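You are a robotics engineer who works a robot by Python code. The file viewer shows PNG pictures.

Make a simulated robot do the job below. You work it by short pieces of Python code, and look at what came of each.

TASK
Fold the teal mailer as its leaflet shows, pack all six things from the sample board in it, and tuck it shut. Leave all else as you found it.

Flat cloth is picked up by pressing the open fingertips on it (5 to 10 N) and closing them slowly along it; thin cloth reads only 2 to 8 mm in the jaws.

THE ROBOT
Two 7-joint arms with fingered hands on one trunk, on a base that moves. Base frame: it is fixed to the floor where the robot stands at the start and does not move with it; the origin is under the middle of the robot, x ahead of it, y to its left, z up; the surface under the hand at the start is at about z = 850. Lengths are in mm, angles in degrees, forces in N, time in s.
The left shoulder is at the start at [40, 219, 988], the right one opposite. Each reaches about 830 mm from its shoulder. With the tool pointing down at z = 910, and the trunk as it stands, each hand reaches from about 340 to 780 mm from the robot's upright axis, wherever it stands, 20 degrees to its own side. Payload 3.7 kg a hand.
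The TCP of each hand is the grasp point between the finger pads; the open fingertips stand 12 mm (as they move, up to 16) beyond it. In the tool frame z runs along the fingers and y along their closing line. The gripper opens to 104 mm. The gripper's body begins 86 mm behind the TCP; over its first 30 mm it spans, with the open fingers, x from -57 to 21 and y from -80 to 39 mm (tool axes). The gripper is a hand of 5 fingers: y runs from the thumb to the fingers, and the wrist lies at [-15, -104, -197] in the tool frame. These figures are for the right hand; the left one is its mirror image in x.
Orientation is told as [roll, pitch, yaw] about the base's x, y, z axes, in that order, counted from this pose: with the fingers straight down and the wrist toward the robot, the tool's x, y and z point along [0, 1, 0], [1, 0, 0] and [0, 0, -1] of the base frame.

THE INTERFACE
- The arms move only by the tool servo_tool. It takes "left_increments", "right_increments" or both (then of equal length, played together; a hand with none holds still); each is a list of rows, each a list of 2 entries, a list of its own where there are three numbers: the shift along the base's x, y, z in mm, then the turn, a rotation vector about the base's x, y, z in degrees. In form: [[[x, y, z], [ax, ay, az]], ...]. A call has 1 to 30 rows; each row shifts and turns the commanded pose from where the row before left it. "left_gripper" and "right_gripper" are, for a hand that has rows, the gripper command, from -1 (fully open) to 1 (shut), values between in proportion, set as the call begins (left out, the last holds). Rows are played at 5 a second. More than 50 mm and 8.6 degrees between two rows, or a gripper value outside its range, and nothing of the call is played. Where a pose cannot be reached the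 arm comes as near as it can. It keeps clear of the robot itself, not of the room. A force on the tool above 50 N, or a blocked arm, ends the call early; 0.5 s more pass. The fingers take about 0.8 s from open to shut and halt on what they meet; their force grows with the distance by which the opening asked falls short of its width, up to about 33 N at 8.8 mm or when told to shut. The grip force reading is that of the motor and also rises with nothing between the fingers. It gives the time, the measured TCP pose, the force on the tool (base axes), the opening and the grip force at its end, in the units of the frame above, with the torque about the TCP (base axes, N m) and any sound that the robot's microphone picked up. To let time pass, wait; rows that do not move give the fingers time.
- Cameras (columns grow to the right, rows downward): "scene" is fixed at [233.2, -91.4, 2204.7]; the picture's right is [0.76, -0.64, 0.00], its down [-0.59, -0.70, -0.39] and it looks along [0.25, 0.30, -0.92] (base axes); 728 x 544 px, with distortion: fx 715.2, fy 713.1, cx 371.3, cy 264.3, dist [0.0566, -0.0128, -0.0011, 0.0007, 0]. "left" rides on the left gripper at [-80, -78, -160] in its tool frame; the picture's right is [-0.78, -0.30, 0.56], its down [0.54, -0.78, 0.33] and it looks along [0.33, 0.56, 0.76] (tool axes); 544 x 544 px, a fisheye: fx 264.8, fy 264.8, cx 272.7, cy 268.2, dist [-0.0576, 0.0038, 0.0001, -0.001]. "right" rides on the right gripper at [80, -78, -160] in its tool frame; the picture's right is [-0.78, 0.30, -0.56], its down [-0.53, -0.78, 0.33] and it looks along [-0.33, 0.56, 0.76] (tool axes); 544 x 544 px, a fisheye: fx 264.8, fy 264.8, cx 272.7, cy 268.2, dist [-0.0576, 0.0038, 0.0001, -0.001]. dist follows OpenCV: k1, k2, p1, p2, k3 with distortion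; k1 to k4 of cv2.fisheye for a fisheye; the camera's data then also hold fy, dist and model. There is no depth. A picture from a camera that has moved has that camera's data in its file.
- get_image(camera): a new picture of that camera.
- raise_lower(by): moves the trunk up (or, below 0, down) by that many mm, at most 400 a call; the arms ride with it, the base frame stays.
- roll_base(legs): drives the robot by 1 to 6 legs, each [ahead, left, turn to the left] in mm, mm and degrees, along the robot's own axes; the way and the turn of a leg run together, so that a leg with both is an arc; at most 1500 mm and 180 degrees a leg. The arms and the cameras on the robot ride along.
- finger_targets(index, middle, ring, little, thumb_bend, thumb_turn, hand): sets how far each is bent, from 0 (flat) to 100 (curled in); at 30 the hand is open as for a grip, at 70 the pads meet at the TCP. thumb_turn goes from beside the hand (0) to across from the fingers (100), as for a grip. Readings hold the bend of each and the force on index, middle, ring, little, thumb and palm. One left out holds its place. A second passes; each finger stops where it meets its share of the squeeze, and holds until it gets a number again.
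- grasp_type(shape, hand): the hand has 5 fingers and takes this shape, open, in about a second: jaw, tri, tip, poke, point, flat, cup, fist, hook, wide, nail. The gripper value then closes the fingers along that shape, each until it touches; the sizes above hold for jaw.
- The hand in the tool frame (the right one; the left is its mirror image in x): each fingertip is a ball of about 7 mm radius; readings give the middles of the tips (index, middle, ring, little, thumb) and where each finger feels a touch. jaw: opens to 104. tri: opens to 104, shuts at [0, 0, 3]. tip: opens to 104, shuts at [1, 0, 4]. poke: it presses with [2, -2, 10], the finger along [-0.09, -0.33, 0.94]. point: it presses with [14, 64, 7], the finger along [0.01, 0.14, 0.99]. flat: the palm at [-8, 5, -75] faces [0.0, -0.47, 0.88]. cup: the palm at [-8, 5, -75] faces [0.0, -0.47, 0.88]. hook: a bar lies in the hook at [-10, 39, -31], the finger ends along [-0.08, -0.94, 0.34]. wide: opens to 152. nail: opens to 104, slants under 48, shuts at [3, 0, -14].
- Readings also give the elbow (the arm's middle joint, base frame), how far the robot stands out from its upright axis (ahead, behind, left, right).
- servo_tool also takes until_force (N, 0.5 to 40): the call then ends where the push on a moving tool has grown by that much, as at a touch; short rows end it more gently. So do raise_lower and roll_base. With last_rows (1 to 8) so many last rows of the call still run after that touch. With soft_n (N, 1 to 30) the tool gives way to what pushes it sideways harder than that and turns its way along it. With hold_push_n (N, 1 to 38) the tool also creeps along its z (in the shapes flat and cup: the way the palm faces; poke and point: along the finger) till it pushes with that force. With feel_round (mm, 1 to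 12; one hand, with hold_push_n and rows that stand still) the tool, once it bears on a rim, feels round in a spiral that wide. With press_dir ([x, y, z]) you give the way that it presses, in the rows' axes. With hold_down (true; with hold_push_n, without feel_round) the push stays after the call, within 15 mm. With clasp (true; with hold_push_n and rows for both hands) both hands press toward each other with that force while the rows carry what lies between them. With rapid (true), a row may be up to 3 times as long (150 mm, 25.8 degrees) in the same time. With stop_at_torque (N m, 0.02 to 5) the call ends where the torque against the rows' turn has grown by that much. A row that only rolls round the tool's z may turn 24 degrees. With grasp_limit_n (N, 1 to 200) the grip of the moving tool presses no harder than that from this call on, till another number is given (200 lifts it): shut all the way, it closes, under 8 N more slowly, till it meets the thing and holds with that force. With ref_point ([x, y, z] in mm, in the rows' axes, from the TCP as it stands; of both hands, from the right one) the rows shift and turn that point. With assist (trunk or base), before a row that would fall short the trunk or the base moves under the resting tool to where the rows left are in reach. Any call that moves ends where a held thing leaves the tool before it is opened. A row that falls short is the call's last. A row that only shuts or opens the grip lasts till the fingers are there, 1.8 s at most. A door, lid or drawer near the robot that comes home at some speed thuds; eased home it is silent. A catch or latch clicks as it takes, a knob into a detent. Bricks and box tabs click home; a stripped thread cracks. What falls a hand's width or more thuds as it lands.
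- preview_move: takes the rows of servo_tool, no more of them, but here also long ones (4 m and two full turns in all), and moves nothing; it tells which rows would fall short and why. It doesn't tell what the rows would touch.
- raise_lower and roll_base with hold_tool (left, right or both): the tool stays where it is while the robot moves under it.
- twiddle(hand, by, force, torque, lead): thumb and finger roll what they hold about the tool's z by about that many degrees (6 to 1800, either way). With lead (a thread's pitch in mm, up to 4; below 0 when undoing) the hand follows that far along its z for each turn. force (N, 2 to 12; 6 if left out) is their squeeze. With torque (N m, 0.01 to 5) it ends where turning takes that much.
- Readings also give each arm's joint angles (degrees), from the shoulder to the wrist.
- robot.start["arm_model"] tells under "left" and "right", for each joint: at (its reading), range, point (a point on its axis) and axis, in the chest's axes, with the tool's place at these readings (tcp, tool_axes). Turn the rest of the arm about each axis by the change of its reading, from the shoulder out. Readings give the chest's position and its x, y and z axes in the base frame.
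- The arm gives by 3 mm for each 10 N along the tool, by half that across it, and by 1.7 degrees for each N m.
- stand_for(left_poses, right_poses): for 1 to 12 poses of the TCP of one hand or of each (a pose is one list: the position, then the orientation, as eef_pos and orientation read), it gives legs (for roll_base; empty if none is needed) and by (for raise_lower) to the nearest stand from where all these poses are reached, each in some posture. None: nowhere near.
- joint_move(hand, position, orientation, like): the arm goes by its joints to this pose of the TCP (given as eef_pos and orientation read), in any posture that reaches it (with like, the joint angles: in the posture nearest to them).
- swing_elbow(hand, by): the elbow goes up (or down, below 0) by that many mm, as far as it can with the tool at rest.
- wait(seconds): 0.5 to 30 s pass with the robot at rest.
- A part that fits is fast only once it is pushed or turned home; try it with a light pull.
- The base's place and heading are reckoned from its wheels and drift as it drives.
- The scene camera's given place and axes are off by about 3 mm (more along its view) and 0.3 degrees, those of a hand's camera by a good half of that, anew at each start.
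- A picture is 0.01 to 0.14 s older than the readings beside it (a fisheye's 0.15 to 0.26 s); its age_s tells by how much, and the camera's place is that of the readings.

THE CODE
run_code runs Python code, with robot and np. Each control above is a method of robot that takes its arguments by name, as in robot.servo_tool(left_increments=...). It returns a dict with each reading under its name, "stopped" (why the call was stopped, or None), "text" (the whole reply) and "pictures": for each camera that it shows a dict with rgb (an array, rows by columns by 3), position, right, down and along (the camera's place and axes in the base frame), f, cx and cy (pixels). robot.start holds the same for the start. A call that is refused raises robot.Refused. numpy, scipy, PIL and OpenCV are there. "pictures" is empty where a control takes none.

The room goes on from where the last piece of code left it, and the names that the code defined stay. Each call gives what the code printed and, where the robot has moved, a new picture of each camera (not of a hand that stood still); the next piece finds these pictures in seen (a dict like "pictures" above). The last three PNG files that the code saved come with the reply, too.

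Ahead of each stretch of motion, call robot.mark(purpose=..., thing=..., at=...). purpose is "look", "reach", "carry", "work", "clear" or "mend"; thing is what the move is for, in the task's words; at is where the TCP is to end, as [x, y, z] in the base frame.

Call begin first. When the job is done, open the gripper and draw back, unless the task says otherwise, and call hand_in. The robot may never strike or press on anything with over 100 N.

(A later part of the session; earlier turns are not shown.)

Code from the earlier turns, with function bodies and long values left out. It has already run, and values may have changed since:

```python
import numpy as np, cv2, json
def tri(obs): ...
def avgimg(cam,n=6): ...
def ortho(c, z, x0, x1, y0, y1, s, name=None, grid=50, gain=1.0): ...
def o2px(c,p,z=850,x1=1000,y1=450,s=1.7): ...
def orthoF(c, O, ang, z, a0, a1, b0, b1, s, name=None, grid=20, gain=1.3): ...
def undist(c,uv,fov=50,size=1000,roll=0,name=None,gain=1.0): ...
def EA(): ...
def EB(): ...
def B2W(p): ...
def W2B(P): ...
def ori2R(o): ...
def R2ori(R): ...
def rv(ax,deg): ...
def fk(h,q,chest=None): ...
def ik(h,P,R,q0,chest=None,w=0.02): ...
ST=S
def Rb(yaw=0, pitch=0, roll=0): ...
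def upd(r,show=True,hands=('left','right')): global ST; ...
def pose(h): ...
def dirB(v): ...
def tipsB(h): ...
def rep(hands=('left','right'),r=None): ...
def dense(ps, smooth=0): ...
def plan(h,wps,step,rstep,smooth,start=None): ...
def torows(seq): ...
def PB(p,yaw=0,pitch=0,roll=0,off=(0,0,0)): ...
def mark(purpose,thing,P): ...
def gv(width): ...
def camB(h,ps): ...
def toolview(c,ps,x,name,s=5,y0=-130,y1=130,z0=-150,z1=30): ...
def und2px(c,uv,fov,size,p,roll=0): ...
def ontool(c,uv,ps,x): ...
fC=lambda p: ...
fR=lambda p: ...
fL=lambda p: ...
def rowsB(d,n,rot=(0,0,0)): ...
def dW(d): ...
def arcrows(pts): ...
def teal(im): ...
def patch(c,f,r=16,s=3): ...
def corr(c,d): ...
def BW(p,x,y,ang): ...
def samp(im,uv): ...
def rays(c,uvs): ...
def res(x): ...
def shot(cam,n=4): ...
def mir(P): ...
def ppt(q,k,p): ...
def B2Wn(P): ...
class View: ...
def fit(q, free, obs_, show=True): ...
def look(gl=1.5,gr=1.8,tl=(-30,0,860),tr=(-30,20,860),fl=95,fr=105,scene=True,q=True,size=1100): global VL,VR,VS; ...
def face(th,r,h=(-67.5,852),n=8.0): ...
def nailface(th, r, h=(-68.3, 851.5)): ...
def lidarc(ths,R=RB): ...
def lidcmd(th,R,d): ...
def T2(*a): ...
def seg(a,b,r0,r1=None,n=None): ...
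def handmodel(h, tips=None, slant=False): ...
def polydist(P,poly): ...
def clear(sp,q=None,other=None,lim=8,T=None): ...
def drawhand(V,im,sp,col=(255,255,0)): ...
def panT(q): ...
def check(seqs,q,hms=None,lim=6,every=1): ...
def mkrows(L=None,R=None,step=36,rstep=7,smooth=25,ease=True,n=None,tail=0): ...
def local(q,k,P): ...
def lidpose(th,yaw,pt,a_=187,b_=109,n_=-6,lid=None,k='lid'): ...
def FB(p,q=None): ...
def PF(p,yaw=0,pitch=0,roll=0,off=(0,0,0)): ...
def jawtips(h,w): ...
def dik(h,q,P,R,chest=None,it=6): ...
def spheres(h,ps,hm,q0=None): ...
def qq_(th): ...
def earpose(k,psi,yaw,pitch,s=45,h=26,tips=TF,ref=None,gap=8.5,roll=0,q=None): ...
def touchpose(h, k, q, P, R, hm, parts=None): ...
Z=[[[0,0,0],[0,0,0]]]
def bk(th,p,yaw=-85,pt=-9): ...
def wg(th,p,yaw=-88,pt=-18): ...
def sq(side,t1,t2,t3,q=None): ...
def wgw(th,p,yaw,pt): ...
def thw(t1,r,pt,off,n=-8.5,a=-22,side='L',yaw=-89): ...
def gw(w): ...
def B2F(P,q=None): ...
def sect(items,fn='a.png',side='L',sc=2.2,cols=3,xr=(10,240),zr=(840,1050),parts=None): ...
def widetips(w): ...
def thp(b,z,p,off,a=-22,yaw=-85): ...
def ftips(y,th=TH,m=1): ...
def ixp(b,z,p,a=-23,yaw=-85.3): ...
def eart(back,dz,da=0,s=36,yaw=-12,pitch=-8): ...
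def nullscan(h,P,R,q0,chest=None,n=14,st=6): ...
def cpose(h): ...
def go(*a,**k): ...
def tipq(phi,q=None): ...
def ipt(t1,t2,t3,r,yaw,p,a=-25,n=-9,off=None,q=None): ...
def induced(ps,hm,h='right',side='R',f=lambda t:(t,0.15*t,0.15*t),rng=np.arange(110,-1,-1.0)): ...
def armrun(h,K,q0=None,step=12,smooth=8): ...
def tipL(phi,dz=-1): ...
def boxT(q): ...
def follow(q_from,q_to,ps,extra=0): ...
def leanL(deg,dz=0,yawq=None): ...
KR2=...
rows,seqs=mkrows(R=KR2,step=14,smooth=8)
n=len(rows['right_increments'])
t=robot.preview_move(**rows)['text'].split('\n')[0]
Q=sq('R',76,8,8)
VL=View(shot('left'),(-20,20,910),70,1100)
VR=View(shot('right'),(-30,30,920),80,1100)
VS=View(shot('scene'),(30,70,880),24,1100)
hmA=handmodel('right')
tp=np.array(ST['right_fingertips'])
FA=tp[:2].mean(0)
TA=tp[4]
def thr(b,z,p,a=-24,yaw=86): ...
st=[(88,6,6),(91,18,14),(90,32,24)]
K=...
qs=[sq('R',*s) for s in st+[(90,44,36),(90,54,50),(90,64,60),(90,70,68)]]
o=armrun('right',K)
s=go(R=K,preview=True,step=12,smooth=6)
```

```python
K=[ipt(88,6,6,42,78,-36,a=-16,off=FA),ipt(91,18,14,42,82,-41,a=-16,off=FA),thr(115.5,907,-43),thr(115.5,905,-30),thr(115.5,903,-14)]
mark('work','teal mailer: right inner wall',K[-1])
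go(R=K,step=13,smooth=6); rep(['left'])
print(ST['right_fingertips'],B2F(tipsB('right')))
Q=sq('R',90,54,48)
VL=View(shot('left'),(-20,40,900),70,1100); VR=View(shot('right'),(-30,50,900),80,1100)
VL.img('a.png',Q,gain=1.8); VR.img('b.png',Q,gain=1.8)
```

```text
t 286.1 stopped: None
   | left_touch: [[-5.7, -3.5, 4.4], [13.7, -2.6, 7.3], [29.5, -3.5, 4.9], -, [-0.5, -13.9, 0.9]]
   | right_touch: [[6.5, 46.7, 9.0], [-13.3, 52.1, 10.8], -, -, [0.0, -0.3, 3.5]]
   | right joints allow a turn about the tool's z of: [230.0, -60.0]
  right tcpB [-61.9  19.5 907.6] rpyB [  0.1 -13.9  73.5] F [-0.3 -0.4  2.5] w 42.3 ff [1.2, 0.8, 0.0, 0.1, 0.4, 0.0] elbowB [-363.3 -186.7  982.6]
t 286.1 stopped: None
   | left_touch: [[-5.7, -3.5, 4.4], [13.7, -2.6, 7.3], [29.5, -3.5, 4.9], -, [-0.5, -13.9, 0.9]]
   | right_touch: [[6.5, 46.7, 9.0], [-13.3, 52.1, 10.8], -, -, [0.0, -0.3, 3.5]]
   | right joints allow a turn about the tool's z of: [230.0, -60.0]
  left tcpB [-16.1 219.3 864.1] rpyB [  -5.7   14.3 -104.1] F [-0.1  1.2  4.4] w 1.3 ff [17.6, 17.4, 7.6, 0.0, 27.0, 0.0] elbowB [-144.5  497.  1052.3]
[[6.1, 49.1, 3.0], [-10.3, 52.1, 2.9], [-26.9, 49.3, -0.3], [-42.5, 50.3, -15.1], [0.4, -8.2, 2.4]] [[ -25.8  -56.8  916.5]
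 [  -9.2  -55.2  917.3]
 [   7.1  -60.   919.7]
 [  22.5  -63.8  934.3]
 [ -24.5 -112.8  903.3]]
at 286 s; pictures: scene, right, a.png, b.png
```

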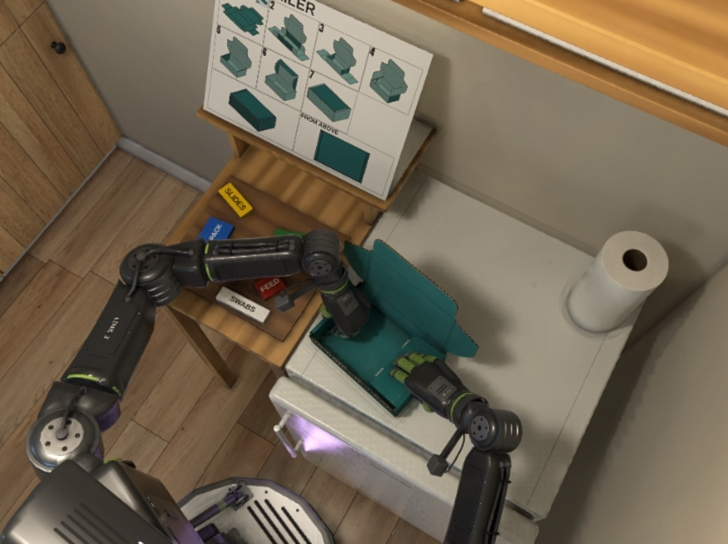

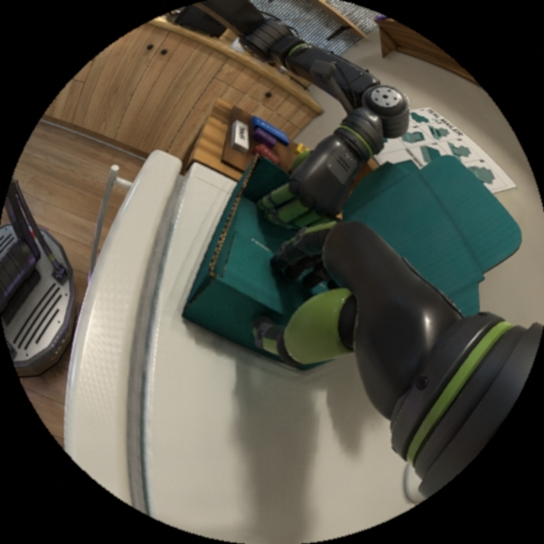

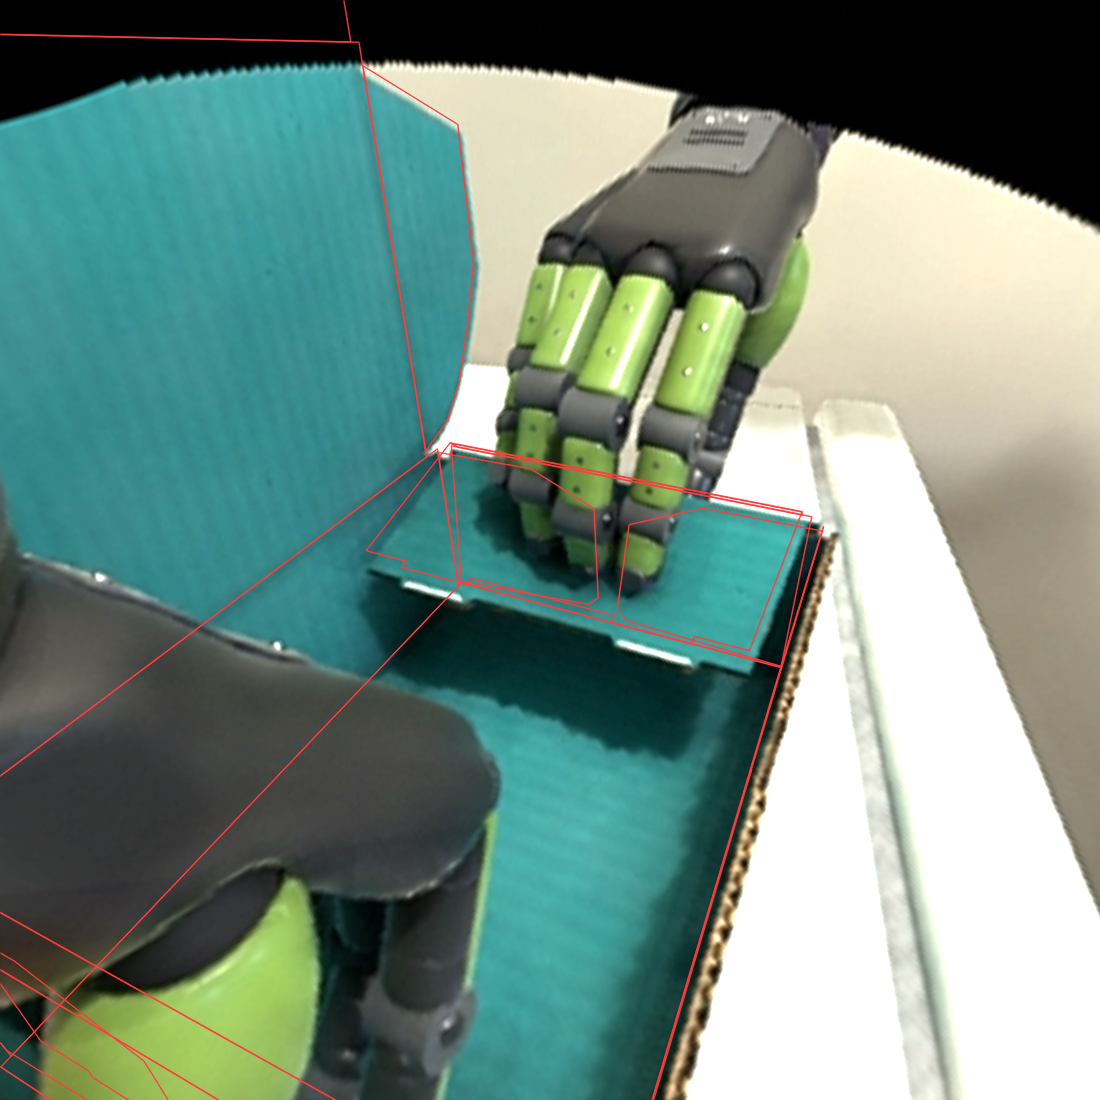

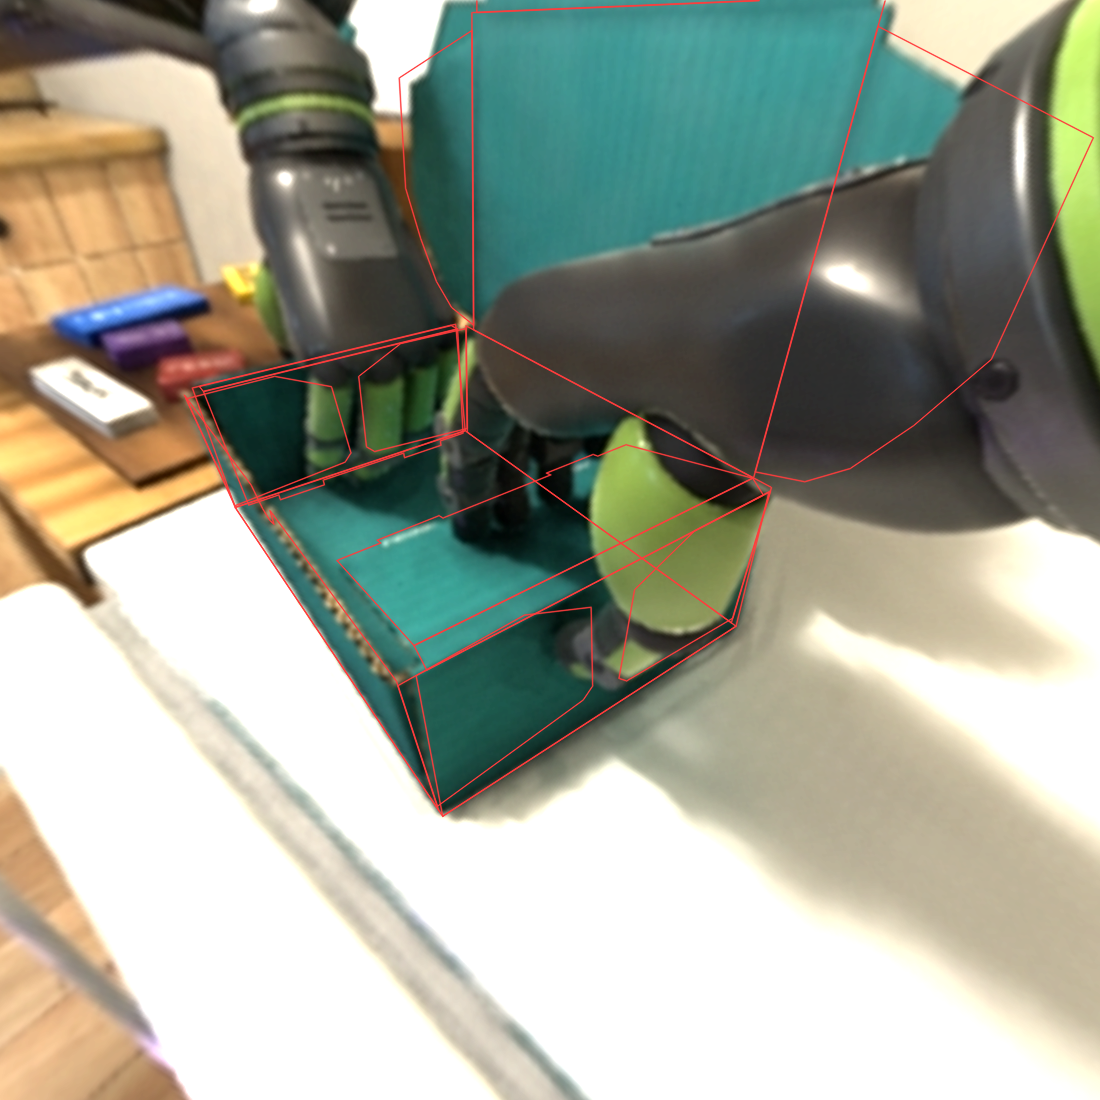

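```python
TA=np.array([0.4,-8.5,2.6])
K=[thr(113,900,-2),thr(113,892,6)]
mark('work','teal mailer: right inner wall',K[-1])
go(R=K,step=7,rstep=5,smooth=6,right_gripper=1,grasp_limit_n=5,until_force=12); 
print(ST['right_fingertips'],B2F(tipsB('right')))
VL=View(shot('left'),(-20,40,900),60,1100); VR=View(shot('right'),(-30,50,900),70,1100)
VL.img('a.png',None,gain=1.8); VR.img('b.png',None,gain=1.8)
```

```text
t 287.6 stopped: None
   | left_touch: [[-6.1, -2.5, 4.8], [13.0, -1.2, 8.5], [28.4, -2.7, 3.4], -, [-0.1, -14.1, 0.9]]
   | right_touch: [[5.4, 37.5, 8.4], -, -, -, -]
   | right joints allow a turn about the tool's z of: [200.0, -50.0]
  right tcpB [-59.7  19.8 894.4] rpyB [ 0.3  6.1 74.3] F [0.  0.7 3.1] w 49.7 ff [2.4, 0.1, 0.2, 0.0, 0.2, 0.1] elbowB [-333.3 -163.4 1019.2]
[[6.0, 41.5, 4.8], [-10.6, 46.3, 3.5], [-26.9, 41.4, -0.1], [-42.7, 43.3, -12.3], [0.7, -9.5, 0.8]] [[ -24.7  -63.6  885.2]
 [  -7.8  -59.8  885.9]
 [   8.2  -65.3  890. ]
 [  24.2  -63.2  901.8]
 [ -22.7 -114.1  894.6]]
at 288 s; pictures: scene, right, a.png, b.png
```

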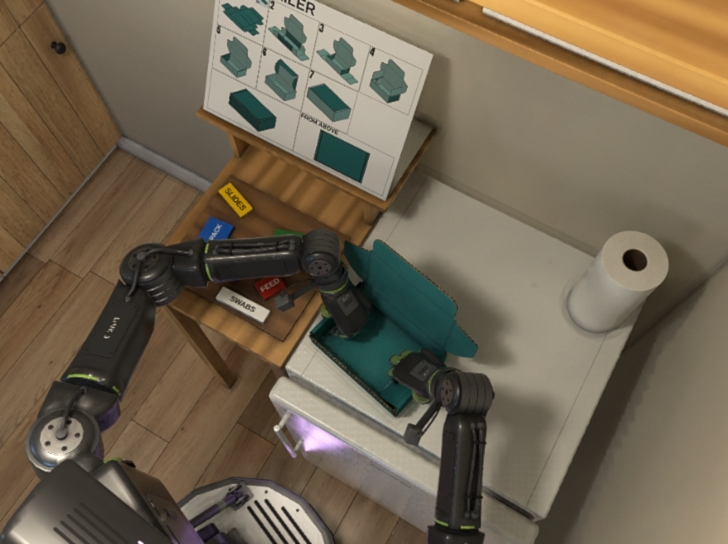

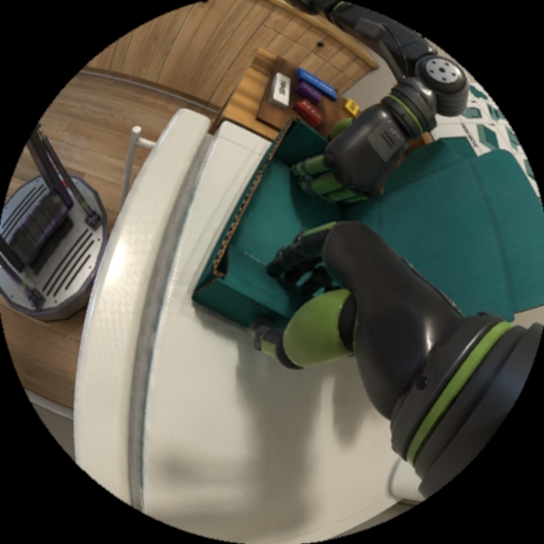

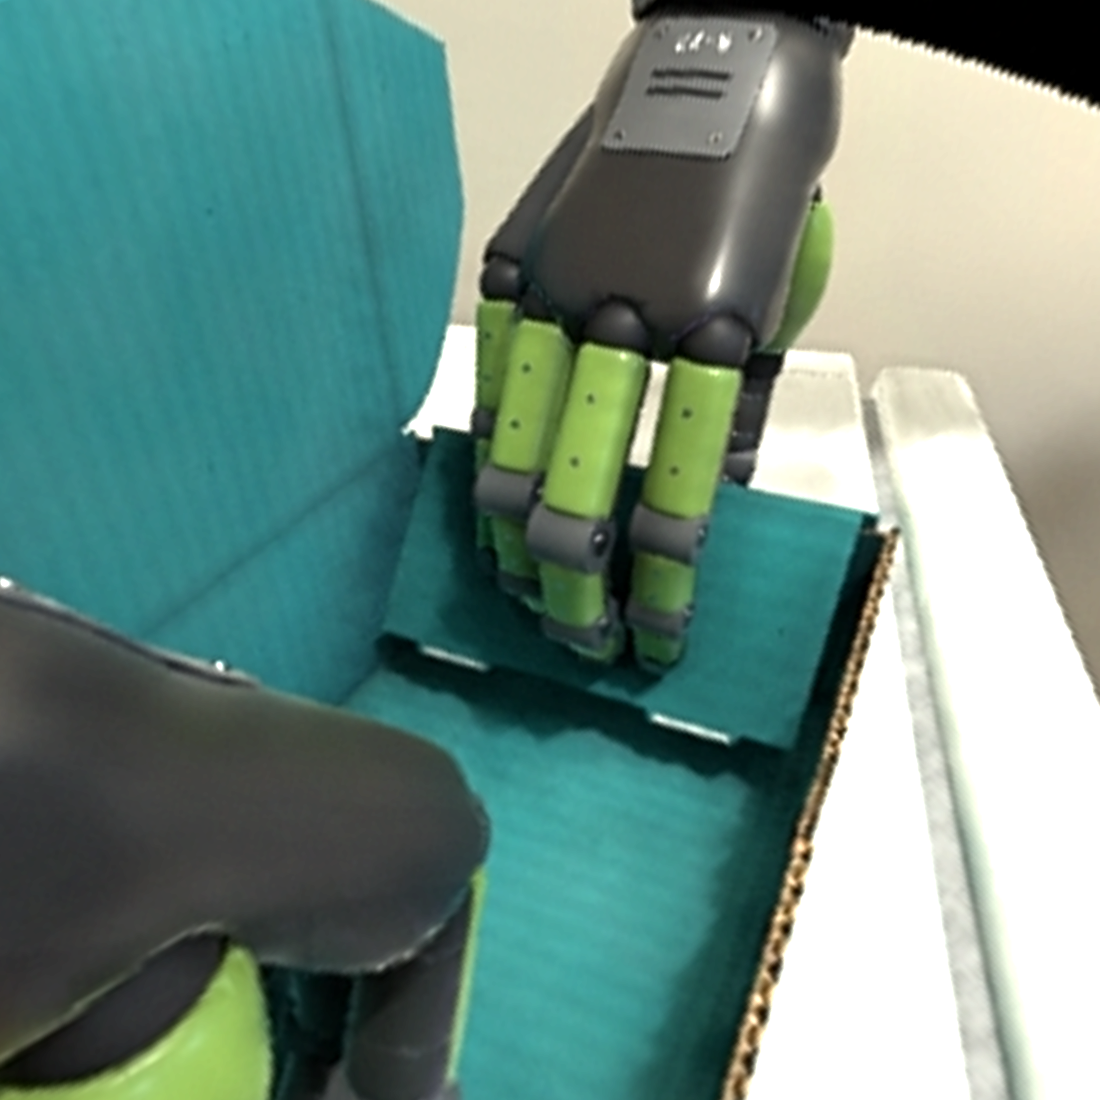

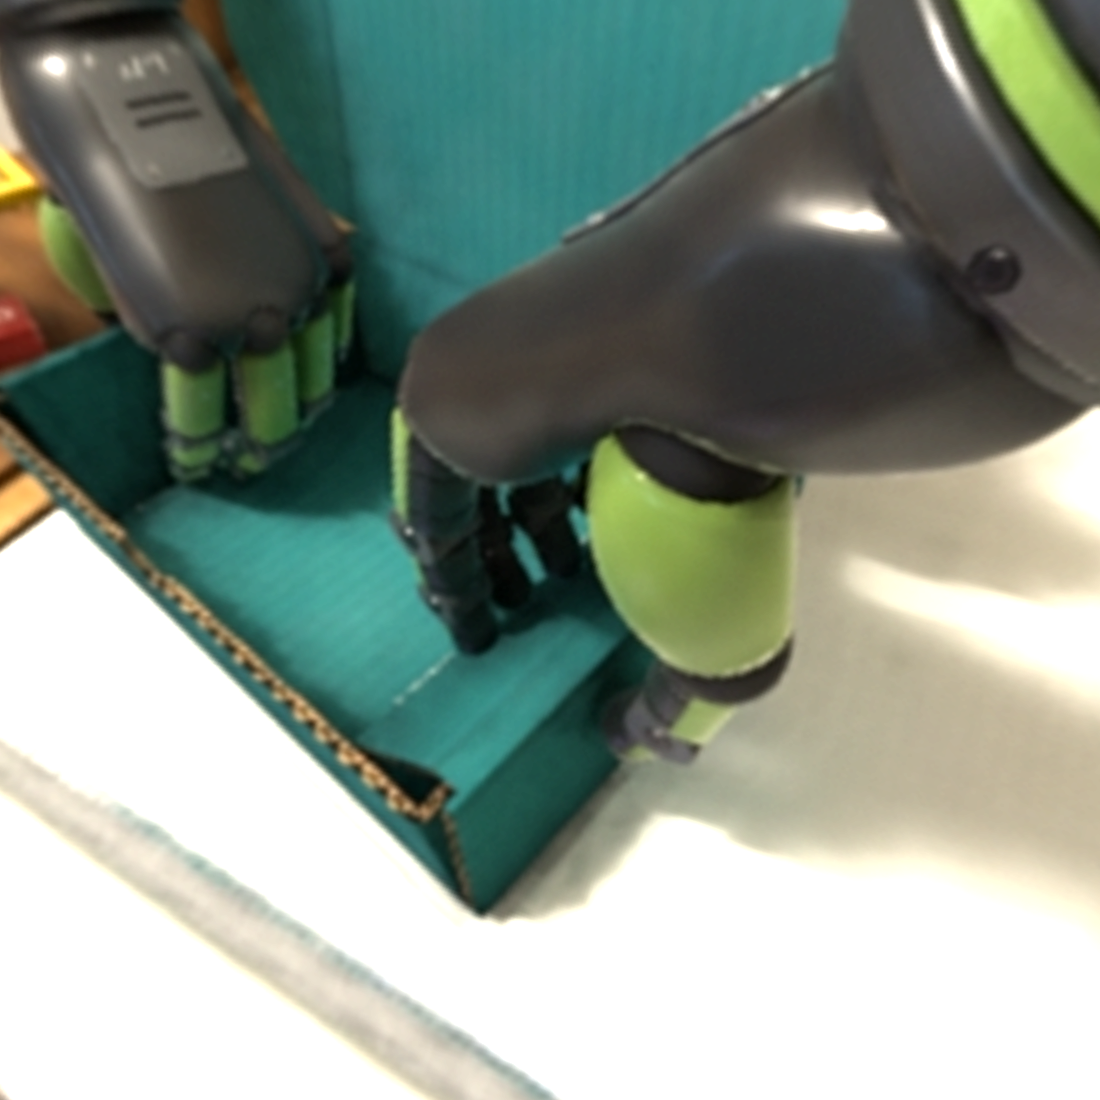

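```python
K=[thr(111,891,5),thr(111.5,884,3)]
mark('work','teal mailer: right inner wall',K[-1])
go(R=K,n=5,smooth=2,right_gripper=1,grasp_limit_n=8); 
print(ST['right_fingertips'],B2F(tipsB('right')))
VL=View(shot('left'),(-20,40,900),60,1100); VR=View(shot('right'),(-30,50,900),70,1100)
VL.img('a.png',None,gain=1.8); VR.img('b.png',None,gain=1.8)
```

```text
t 289.0 stopped: None
   | left_touch: [[-6.1, -3.3, 5.1], [12.5, -1.8, 8.0], [28.9, -3.0, 4.2], -, [0.1, -14.3, 0.7]]
   | right_touch: [[6.3, 35.1, 6.9], -, -, -, [0.7, -2.0, 0.6]]
   | right joints allow a turn about the tool's z of: [210.0, -50.0]
  right tcpB [-60.9  21.7 885.5] rpyB [ 0.1  3.1 74.1] F [-1.  -1.1  3.3] w 48.6 ff [2.0, 0.1, 0.4, 0.1, 3.3, 0.1] elbowB [-338.6 -172.2 1010.3]
[[6.2, 39.5, 3.6], [-10.8, 45.0, 3.9], [-27.2, 38.8, -0.4], [-42.7, 43.3, -12.3], [0.6, -8.1, 0.5]] [[ -26.5  -63.5  879.8]
 [  -9.1  -59.2  879.2]
 [   6.8  -66.2  883.8]
 [  22.7  -62.2  895.4]
 [ -24.1 -111.1  885.4]]
at 289 s; pictures: scene, right, a.png, b.png
```

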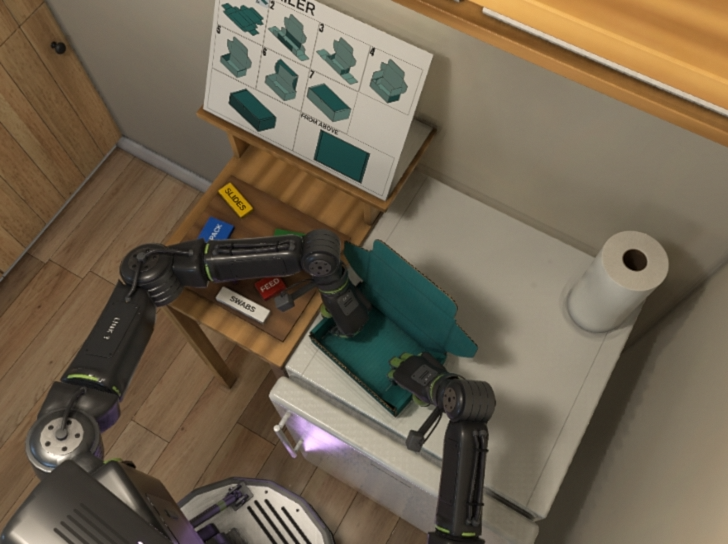

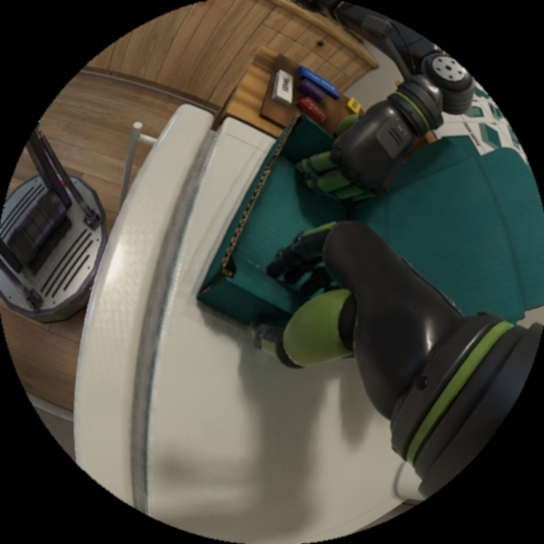

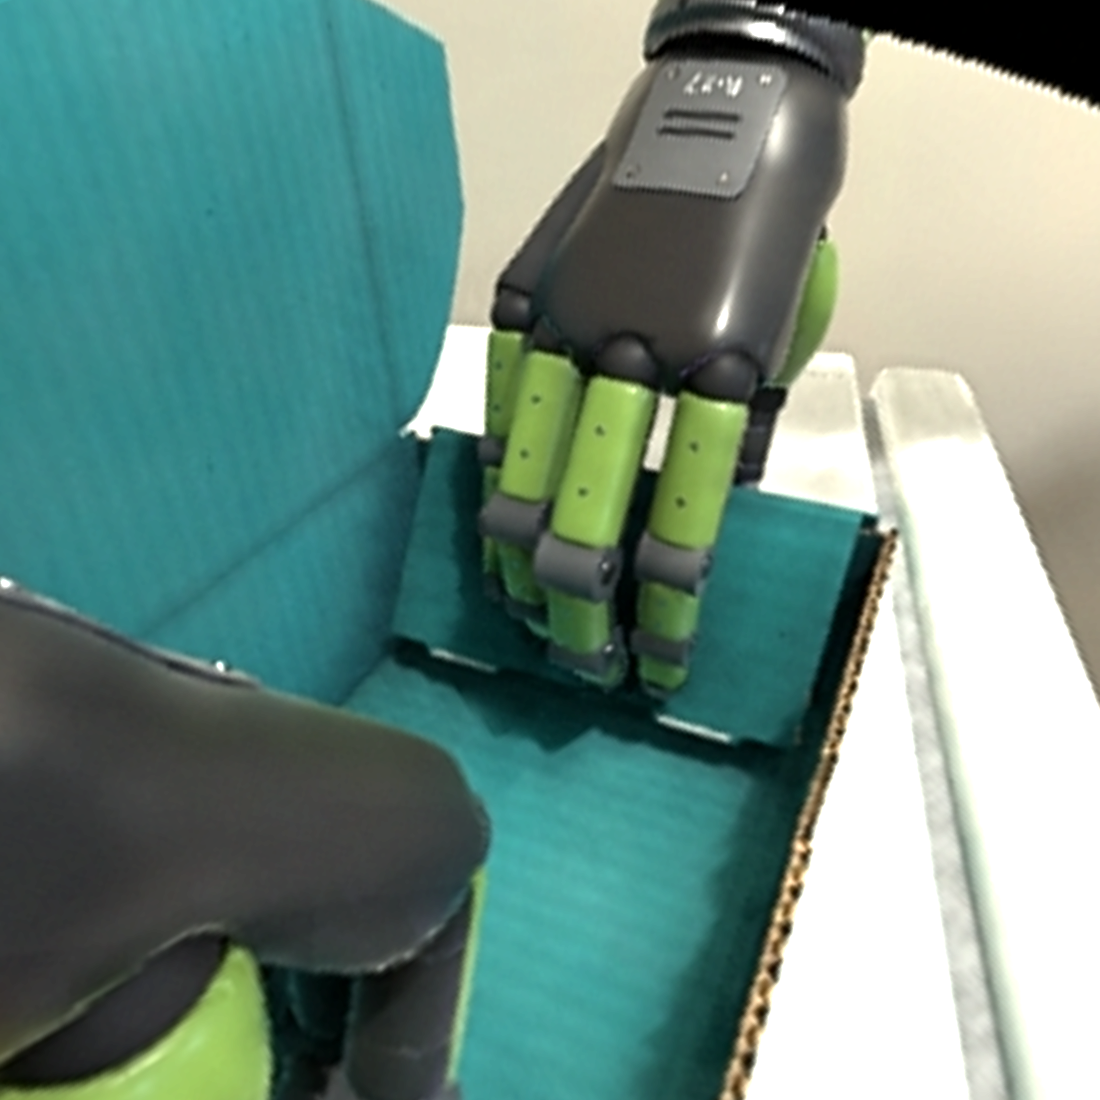

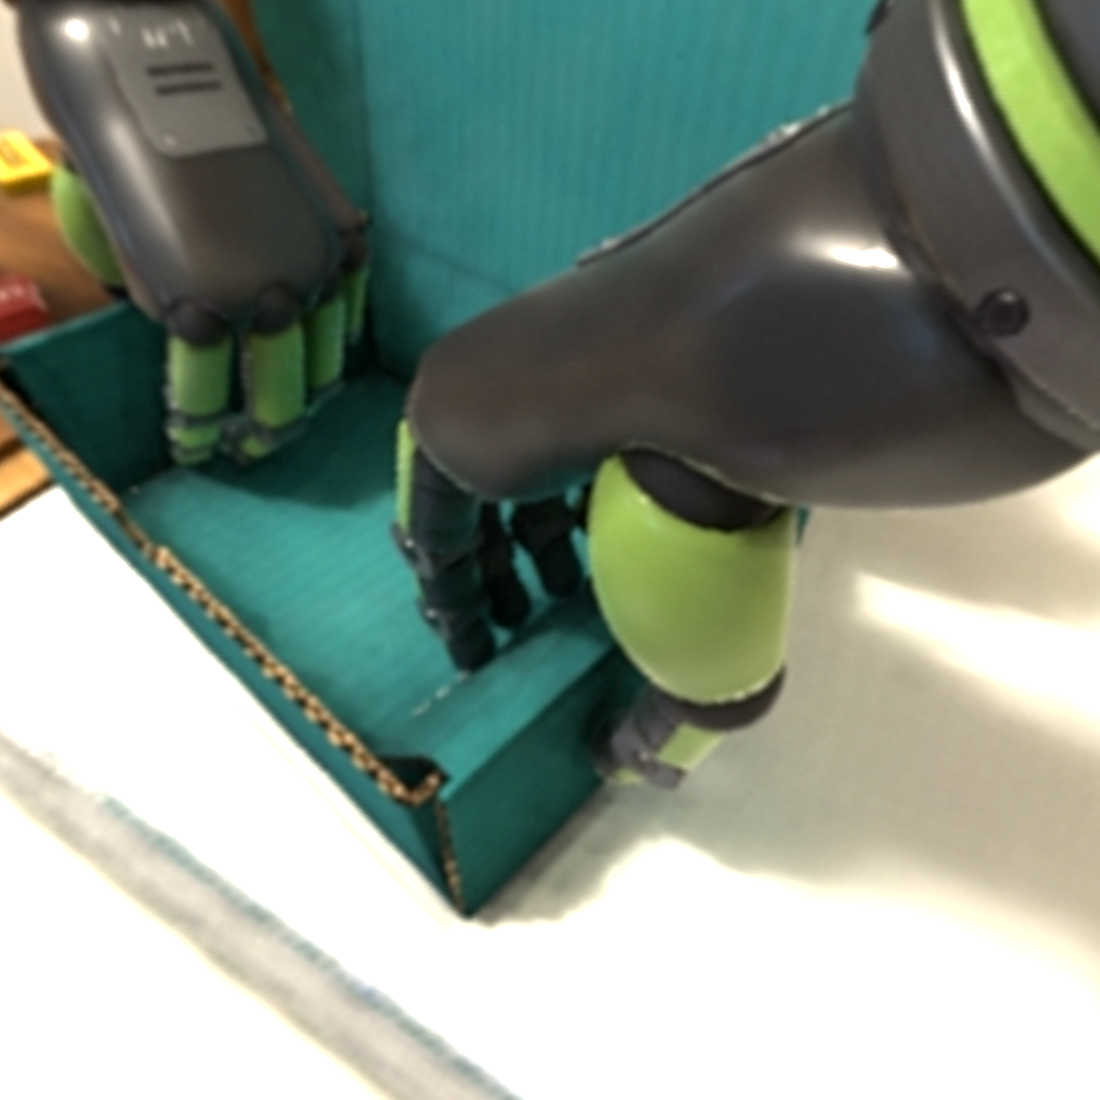

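```python
upd(robot.finger_targets(hand='right',index=56,middle=56,ring=56,little=54),hands=['right'])
print(ST['right_fingertips'],B2F(tipsB('right')),ST['right_bend'])
VL=View(shot('left'),(-20,40,900),60,1100); VL.img('a.png',None,gain=1.8)
```

```text
t 290.3 stopped: None
   | left_mean force: [-0.06, 0.22, 5.12]
   | left_touch: [[-5.2, -3.0, 4.0], [13.0, -1.7, 8.0], [28.9, -2.3, 5.2], -, [0.3, -14.0, 1.2]]
   | right_mean force: [0.18, -1.21, 2.88]
   | right_touch: [-, [-10.7, 29.9, 8.0], [-30.1, 29.2, 2.8], -, [0.5, -2.8, 1.0]]
  right tcpB [-61.5  23.  884.7] rpyB [ 0.1  3.2 74.3] F [-1.3 -0.2  2.2] w 30.8 ff [0.1, 0.7, 1.8, 0.0, 3.8, 0.0] elbowB [-338.6 -172.2 1010.3]
[[6.4, 35.5, 3.7], [-10.7, 35.4, 4.0], [-30.2, 34.4, -0.5], [-45.8, 43.1, -12.0], [0.9, -8.7, 0.7]] [[ -27.9  -66.3  879. ]
 [ -10.9  -67.6  878.7]
 [   8.6  -69.6  883.2]
 [  24.8  -61.3  894.2]
 [ -25.3 -110.6  884.5]] [48.0, 48.0, 50.0, 44.0, 65.0, 100.0]
at 290 s; pictures: scene, right, a.png
```

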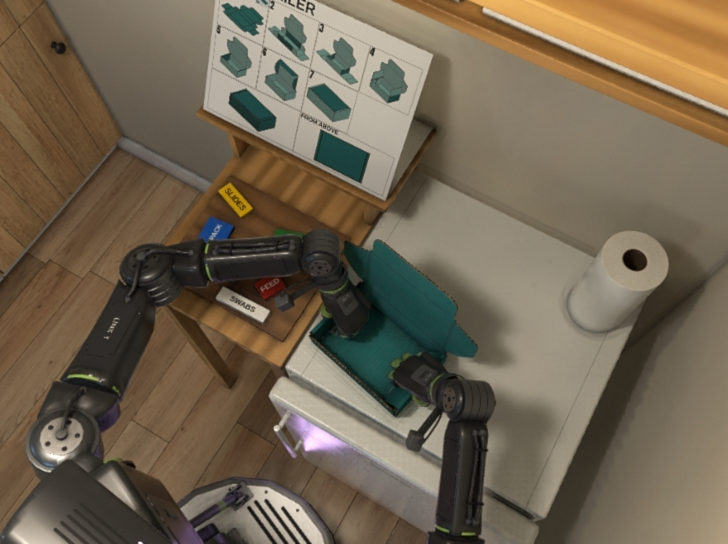

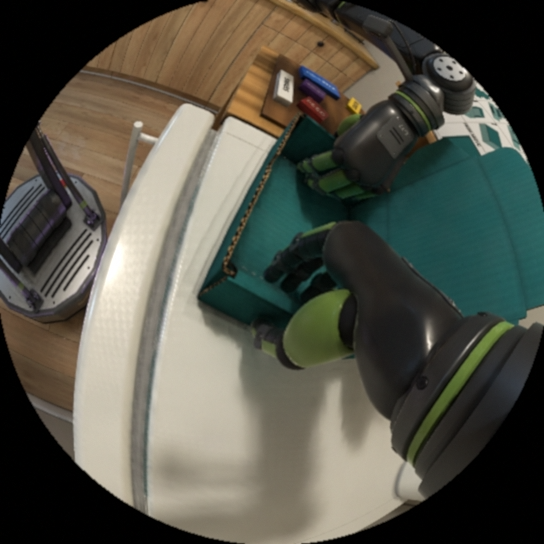

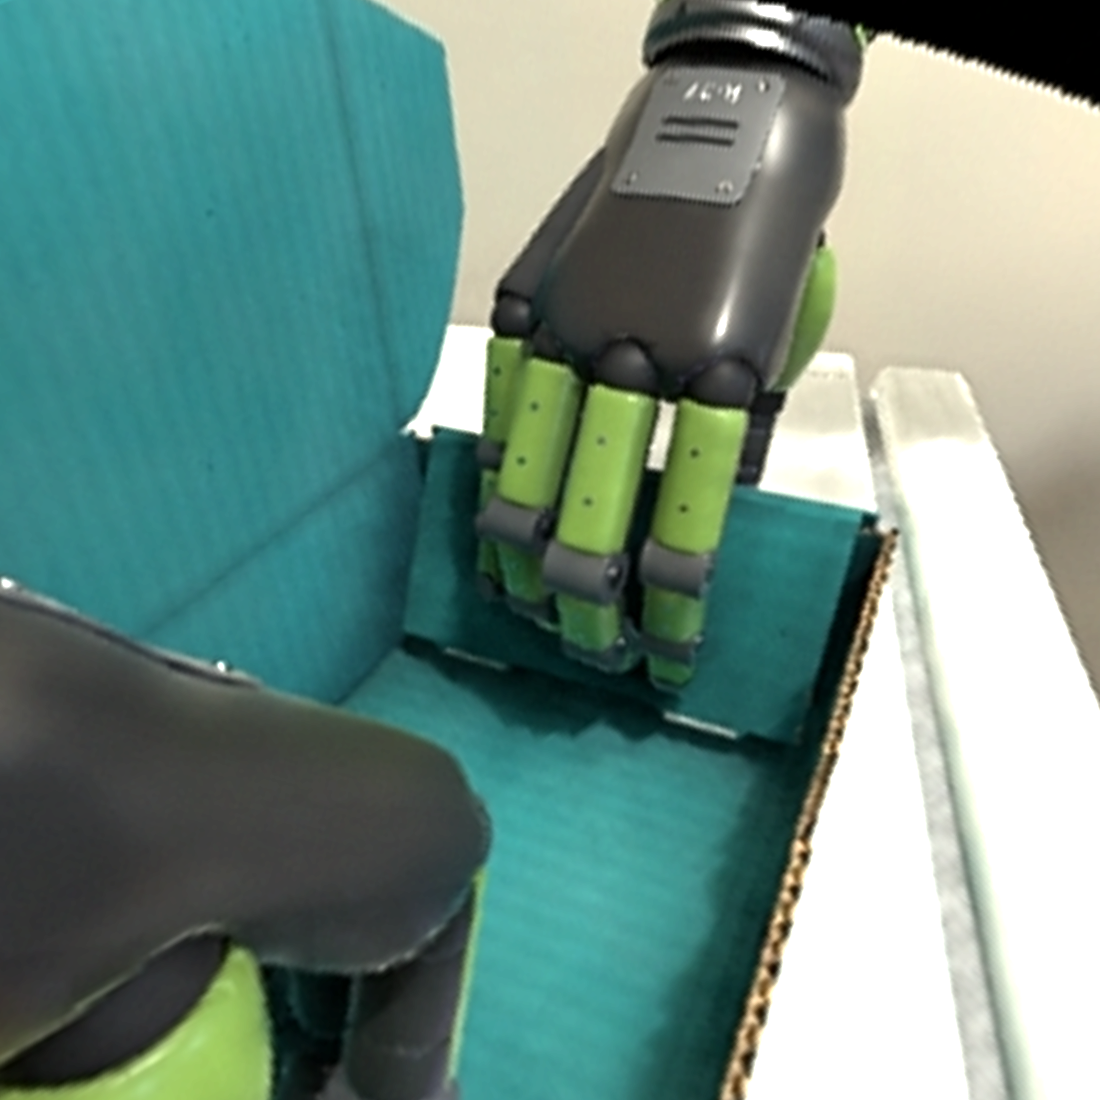

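```python
eb=rv([0,0,1],Q['dyaw'])@np.array([0,-1.,0])
rows=rowsB(eb*2.5,2)+rowsB(eb*1.5+[0,0,-14],3,rot=(0,0,0))
mark('work','teal mailer: right inner wall',(pose('right')[0]+np.array(dW(eb*4+[0,0,-14])),None))
upd(robot.servo_tool(right_increments=rows,right_gripper=gv(17),grasp_limit_n=200),hands=['right'])
print(ST['right_fingertips'],B2F(tipsB('right')),ST['right_bend'])
VL=View(shot('left'),(-20,40,900),60,1100); VL.img('a.png',None,gain=1.8)
```

```text
t 291.8 stopped: None
   | left_touch: [[-5.0, -3.7, 3.0], [13.5, -2.1, 7.7], [29.2, -3.4, 3.4], -, [0.8, -13.9, 1.3]]
   | right_touch: [[6.2, 25.7, 6.1], [-10.7, 27.1, 5.9], [-27.9, 26.6, 2.8], -, -]
   | right joints allow a turn about the tool's z of: [210.0, -50.0]
  right tcpB [-62.4  17.7 872.4] rpyB [ 0.1  3.  74.1] F [-0.6  2.   1.4] w 36.9 ff [1.2, 0.6, 0.7, 0.1, 0.0, 0.1] elbowB [-343.3 -171.  1000.2]
[[5.9, 30.8, 4.2], [-10.7, 33.3, 2.9], [-27.0, 33.1, 0.0], [-43.5, 30.6, -12.3], [1.0, -10.8, 1.0]] [[ -27.4  -76.4  866.6]
 [ -10.7  -75.   867.7]
 [   5.6  -76.2  870.6]
 [  21.9  -79.1  883. ]
 [ -25.4 -118.   872. ]] [51.0, 50.0, 51.0, 54.0, 64.0, 100.0]
at 292 s; pictures: scene, right, a.png
```

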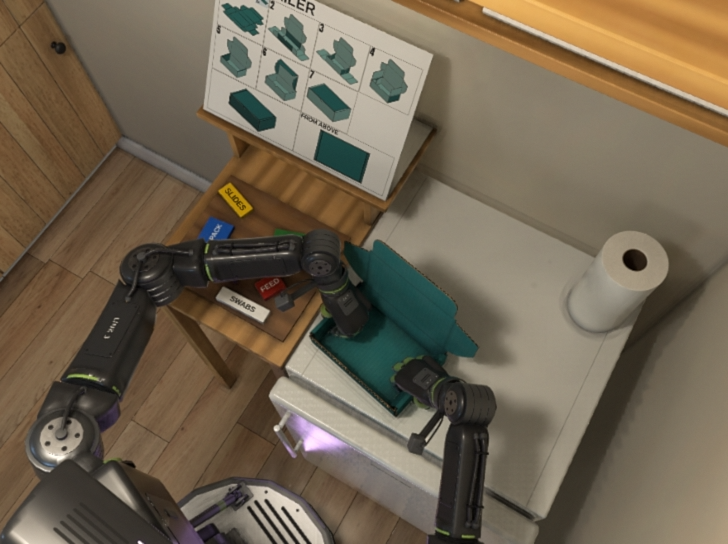

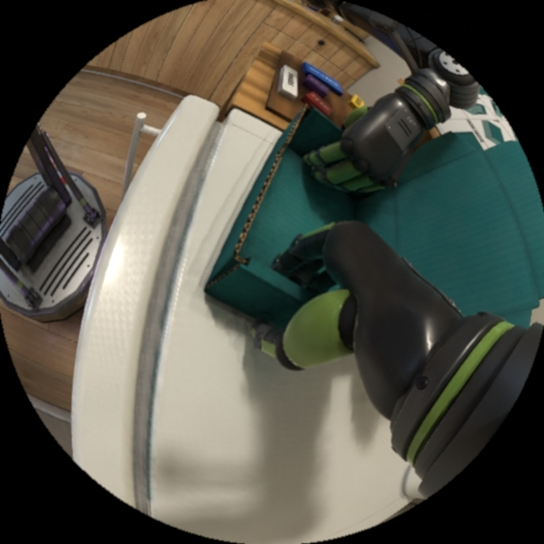

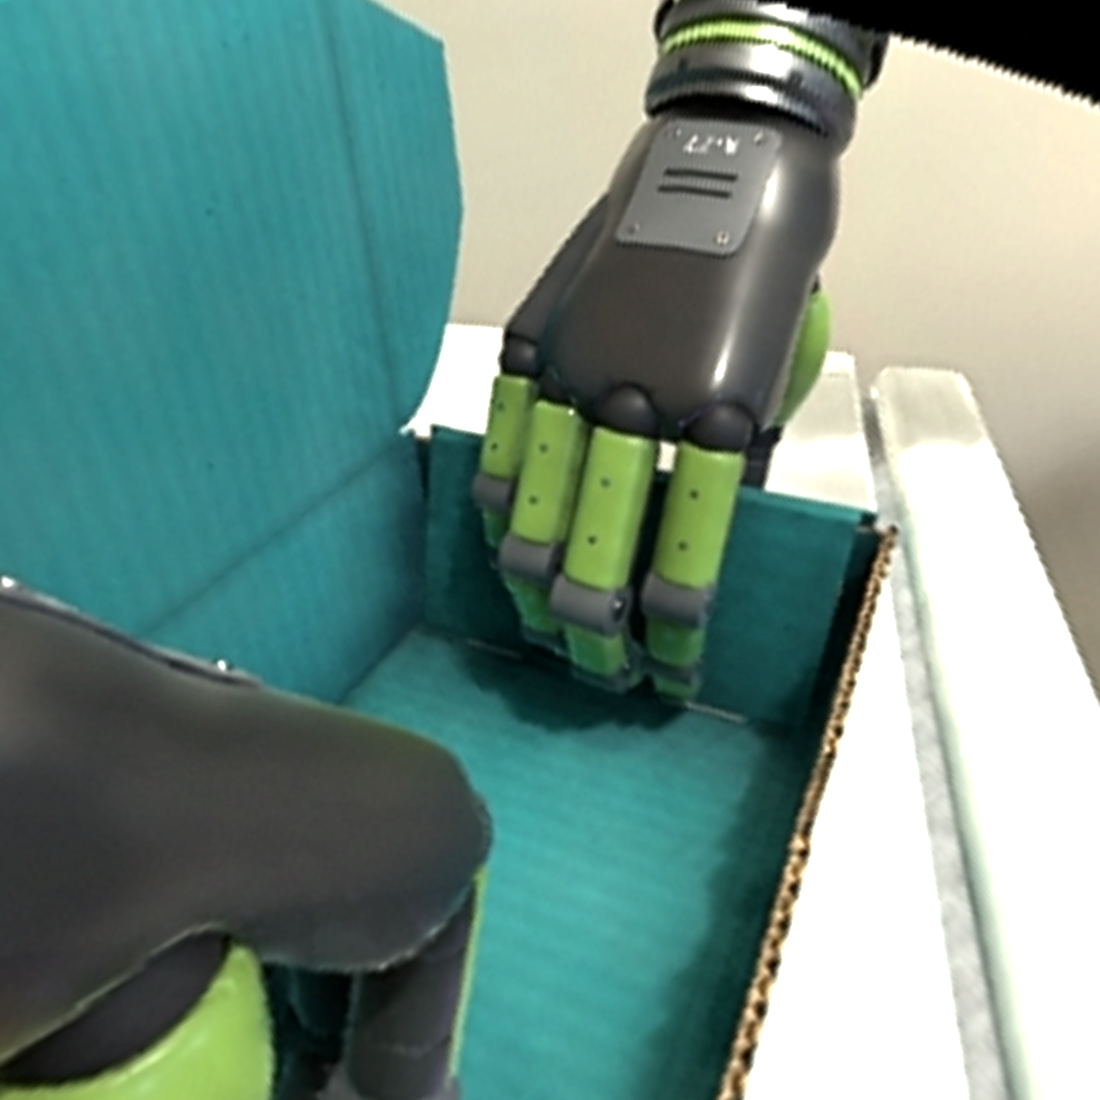

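```python
rows=rowsB(-eb*6+[0,0,-1.5],1)+Z*5
mark('work','teal mailer: right inner wall tabs',(pose('right')[0]+np.array(dW(-eb*6)),None))
upd(robot.servo_tool(right_increments=rows,right_gripper=1,grasp_limit_n=200))
print(ST['right_fingertips'],B2F(tipsB('right')),ST['right_bend'])
VL=View(shot('left'),(-20,40,900),60,1100); VL.img('a.png',None,gain=1.8)
```

```text
t 293.9 stopped: None
   | left_mean force: [-0.45, 2.52, 4.97]
   | left_touch: [[-4.7, -3.0, 3.4], [13.3, -2.7, 7.8], [28.9, -2.9, 4.9], -, [0.7, -13.7, 0.7]]
   | right_mean force: [0.38, -6.51, 5.12]
   | right_touch: [[6.1, 18.9, 5.2], [-12.5, 20.9, 4.3], [-28.0, 21.2, 0.5], -, [1.2, 0.2, 0.1]]
   | right joints allow a turn about the tool's z of: [210.0, -50.0]
  left tcpB [-14.6 222.1 864.3] rpyB [  -5.9   14.4 -104. ] F [1.3 3.6 7. ] w 1.3 ff [12.6, 18.7, 7.5, 0.1, 27.1, 0.0] elbowB [-144.1  500.  1050.8]
  right tcpB [-60.7  21.6 871.1] rpyB [ 0.1  3.2 74. ] F [-1.9 -7.7  4.6] w 27.4 ff [5.6, 1.8, 1.3, 0.0, 16.6, 0.0] elbowB [-339.4 -168.6 1005.3]
[[5.6, 24.3, 2.7], [-10.6, 26.2, 2.8], [-28.0, 25.7, -0.5], [-43.5, 26.5, -11.7], [1.0, -5.6, 0.4]] [[ -26.7  -78.7  867.1]
 [ -10.4  -78.   866.8]
 [   7.   -79.5  870.1]
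 [  22.5  -79.2  881.2]
 [ -24.2 -108.7  871. ]] [57.0, 56.0, 56.0, 57.0, 65.0, 100.0]
at 294 s; pictures: scene, right, left, a.png
```

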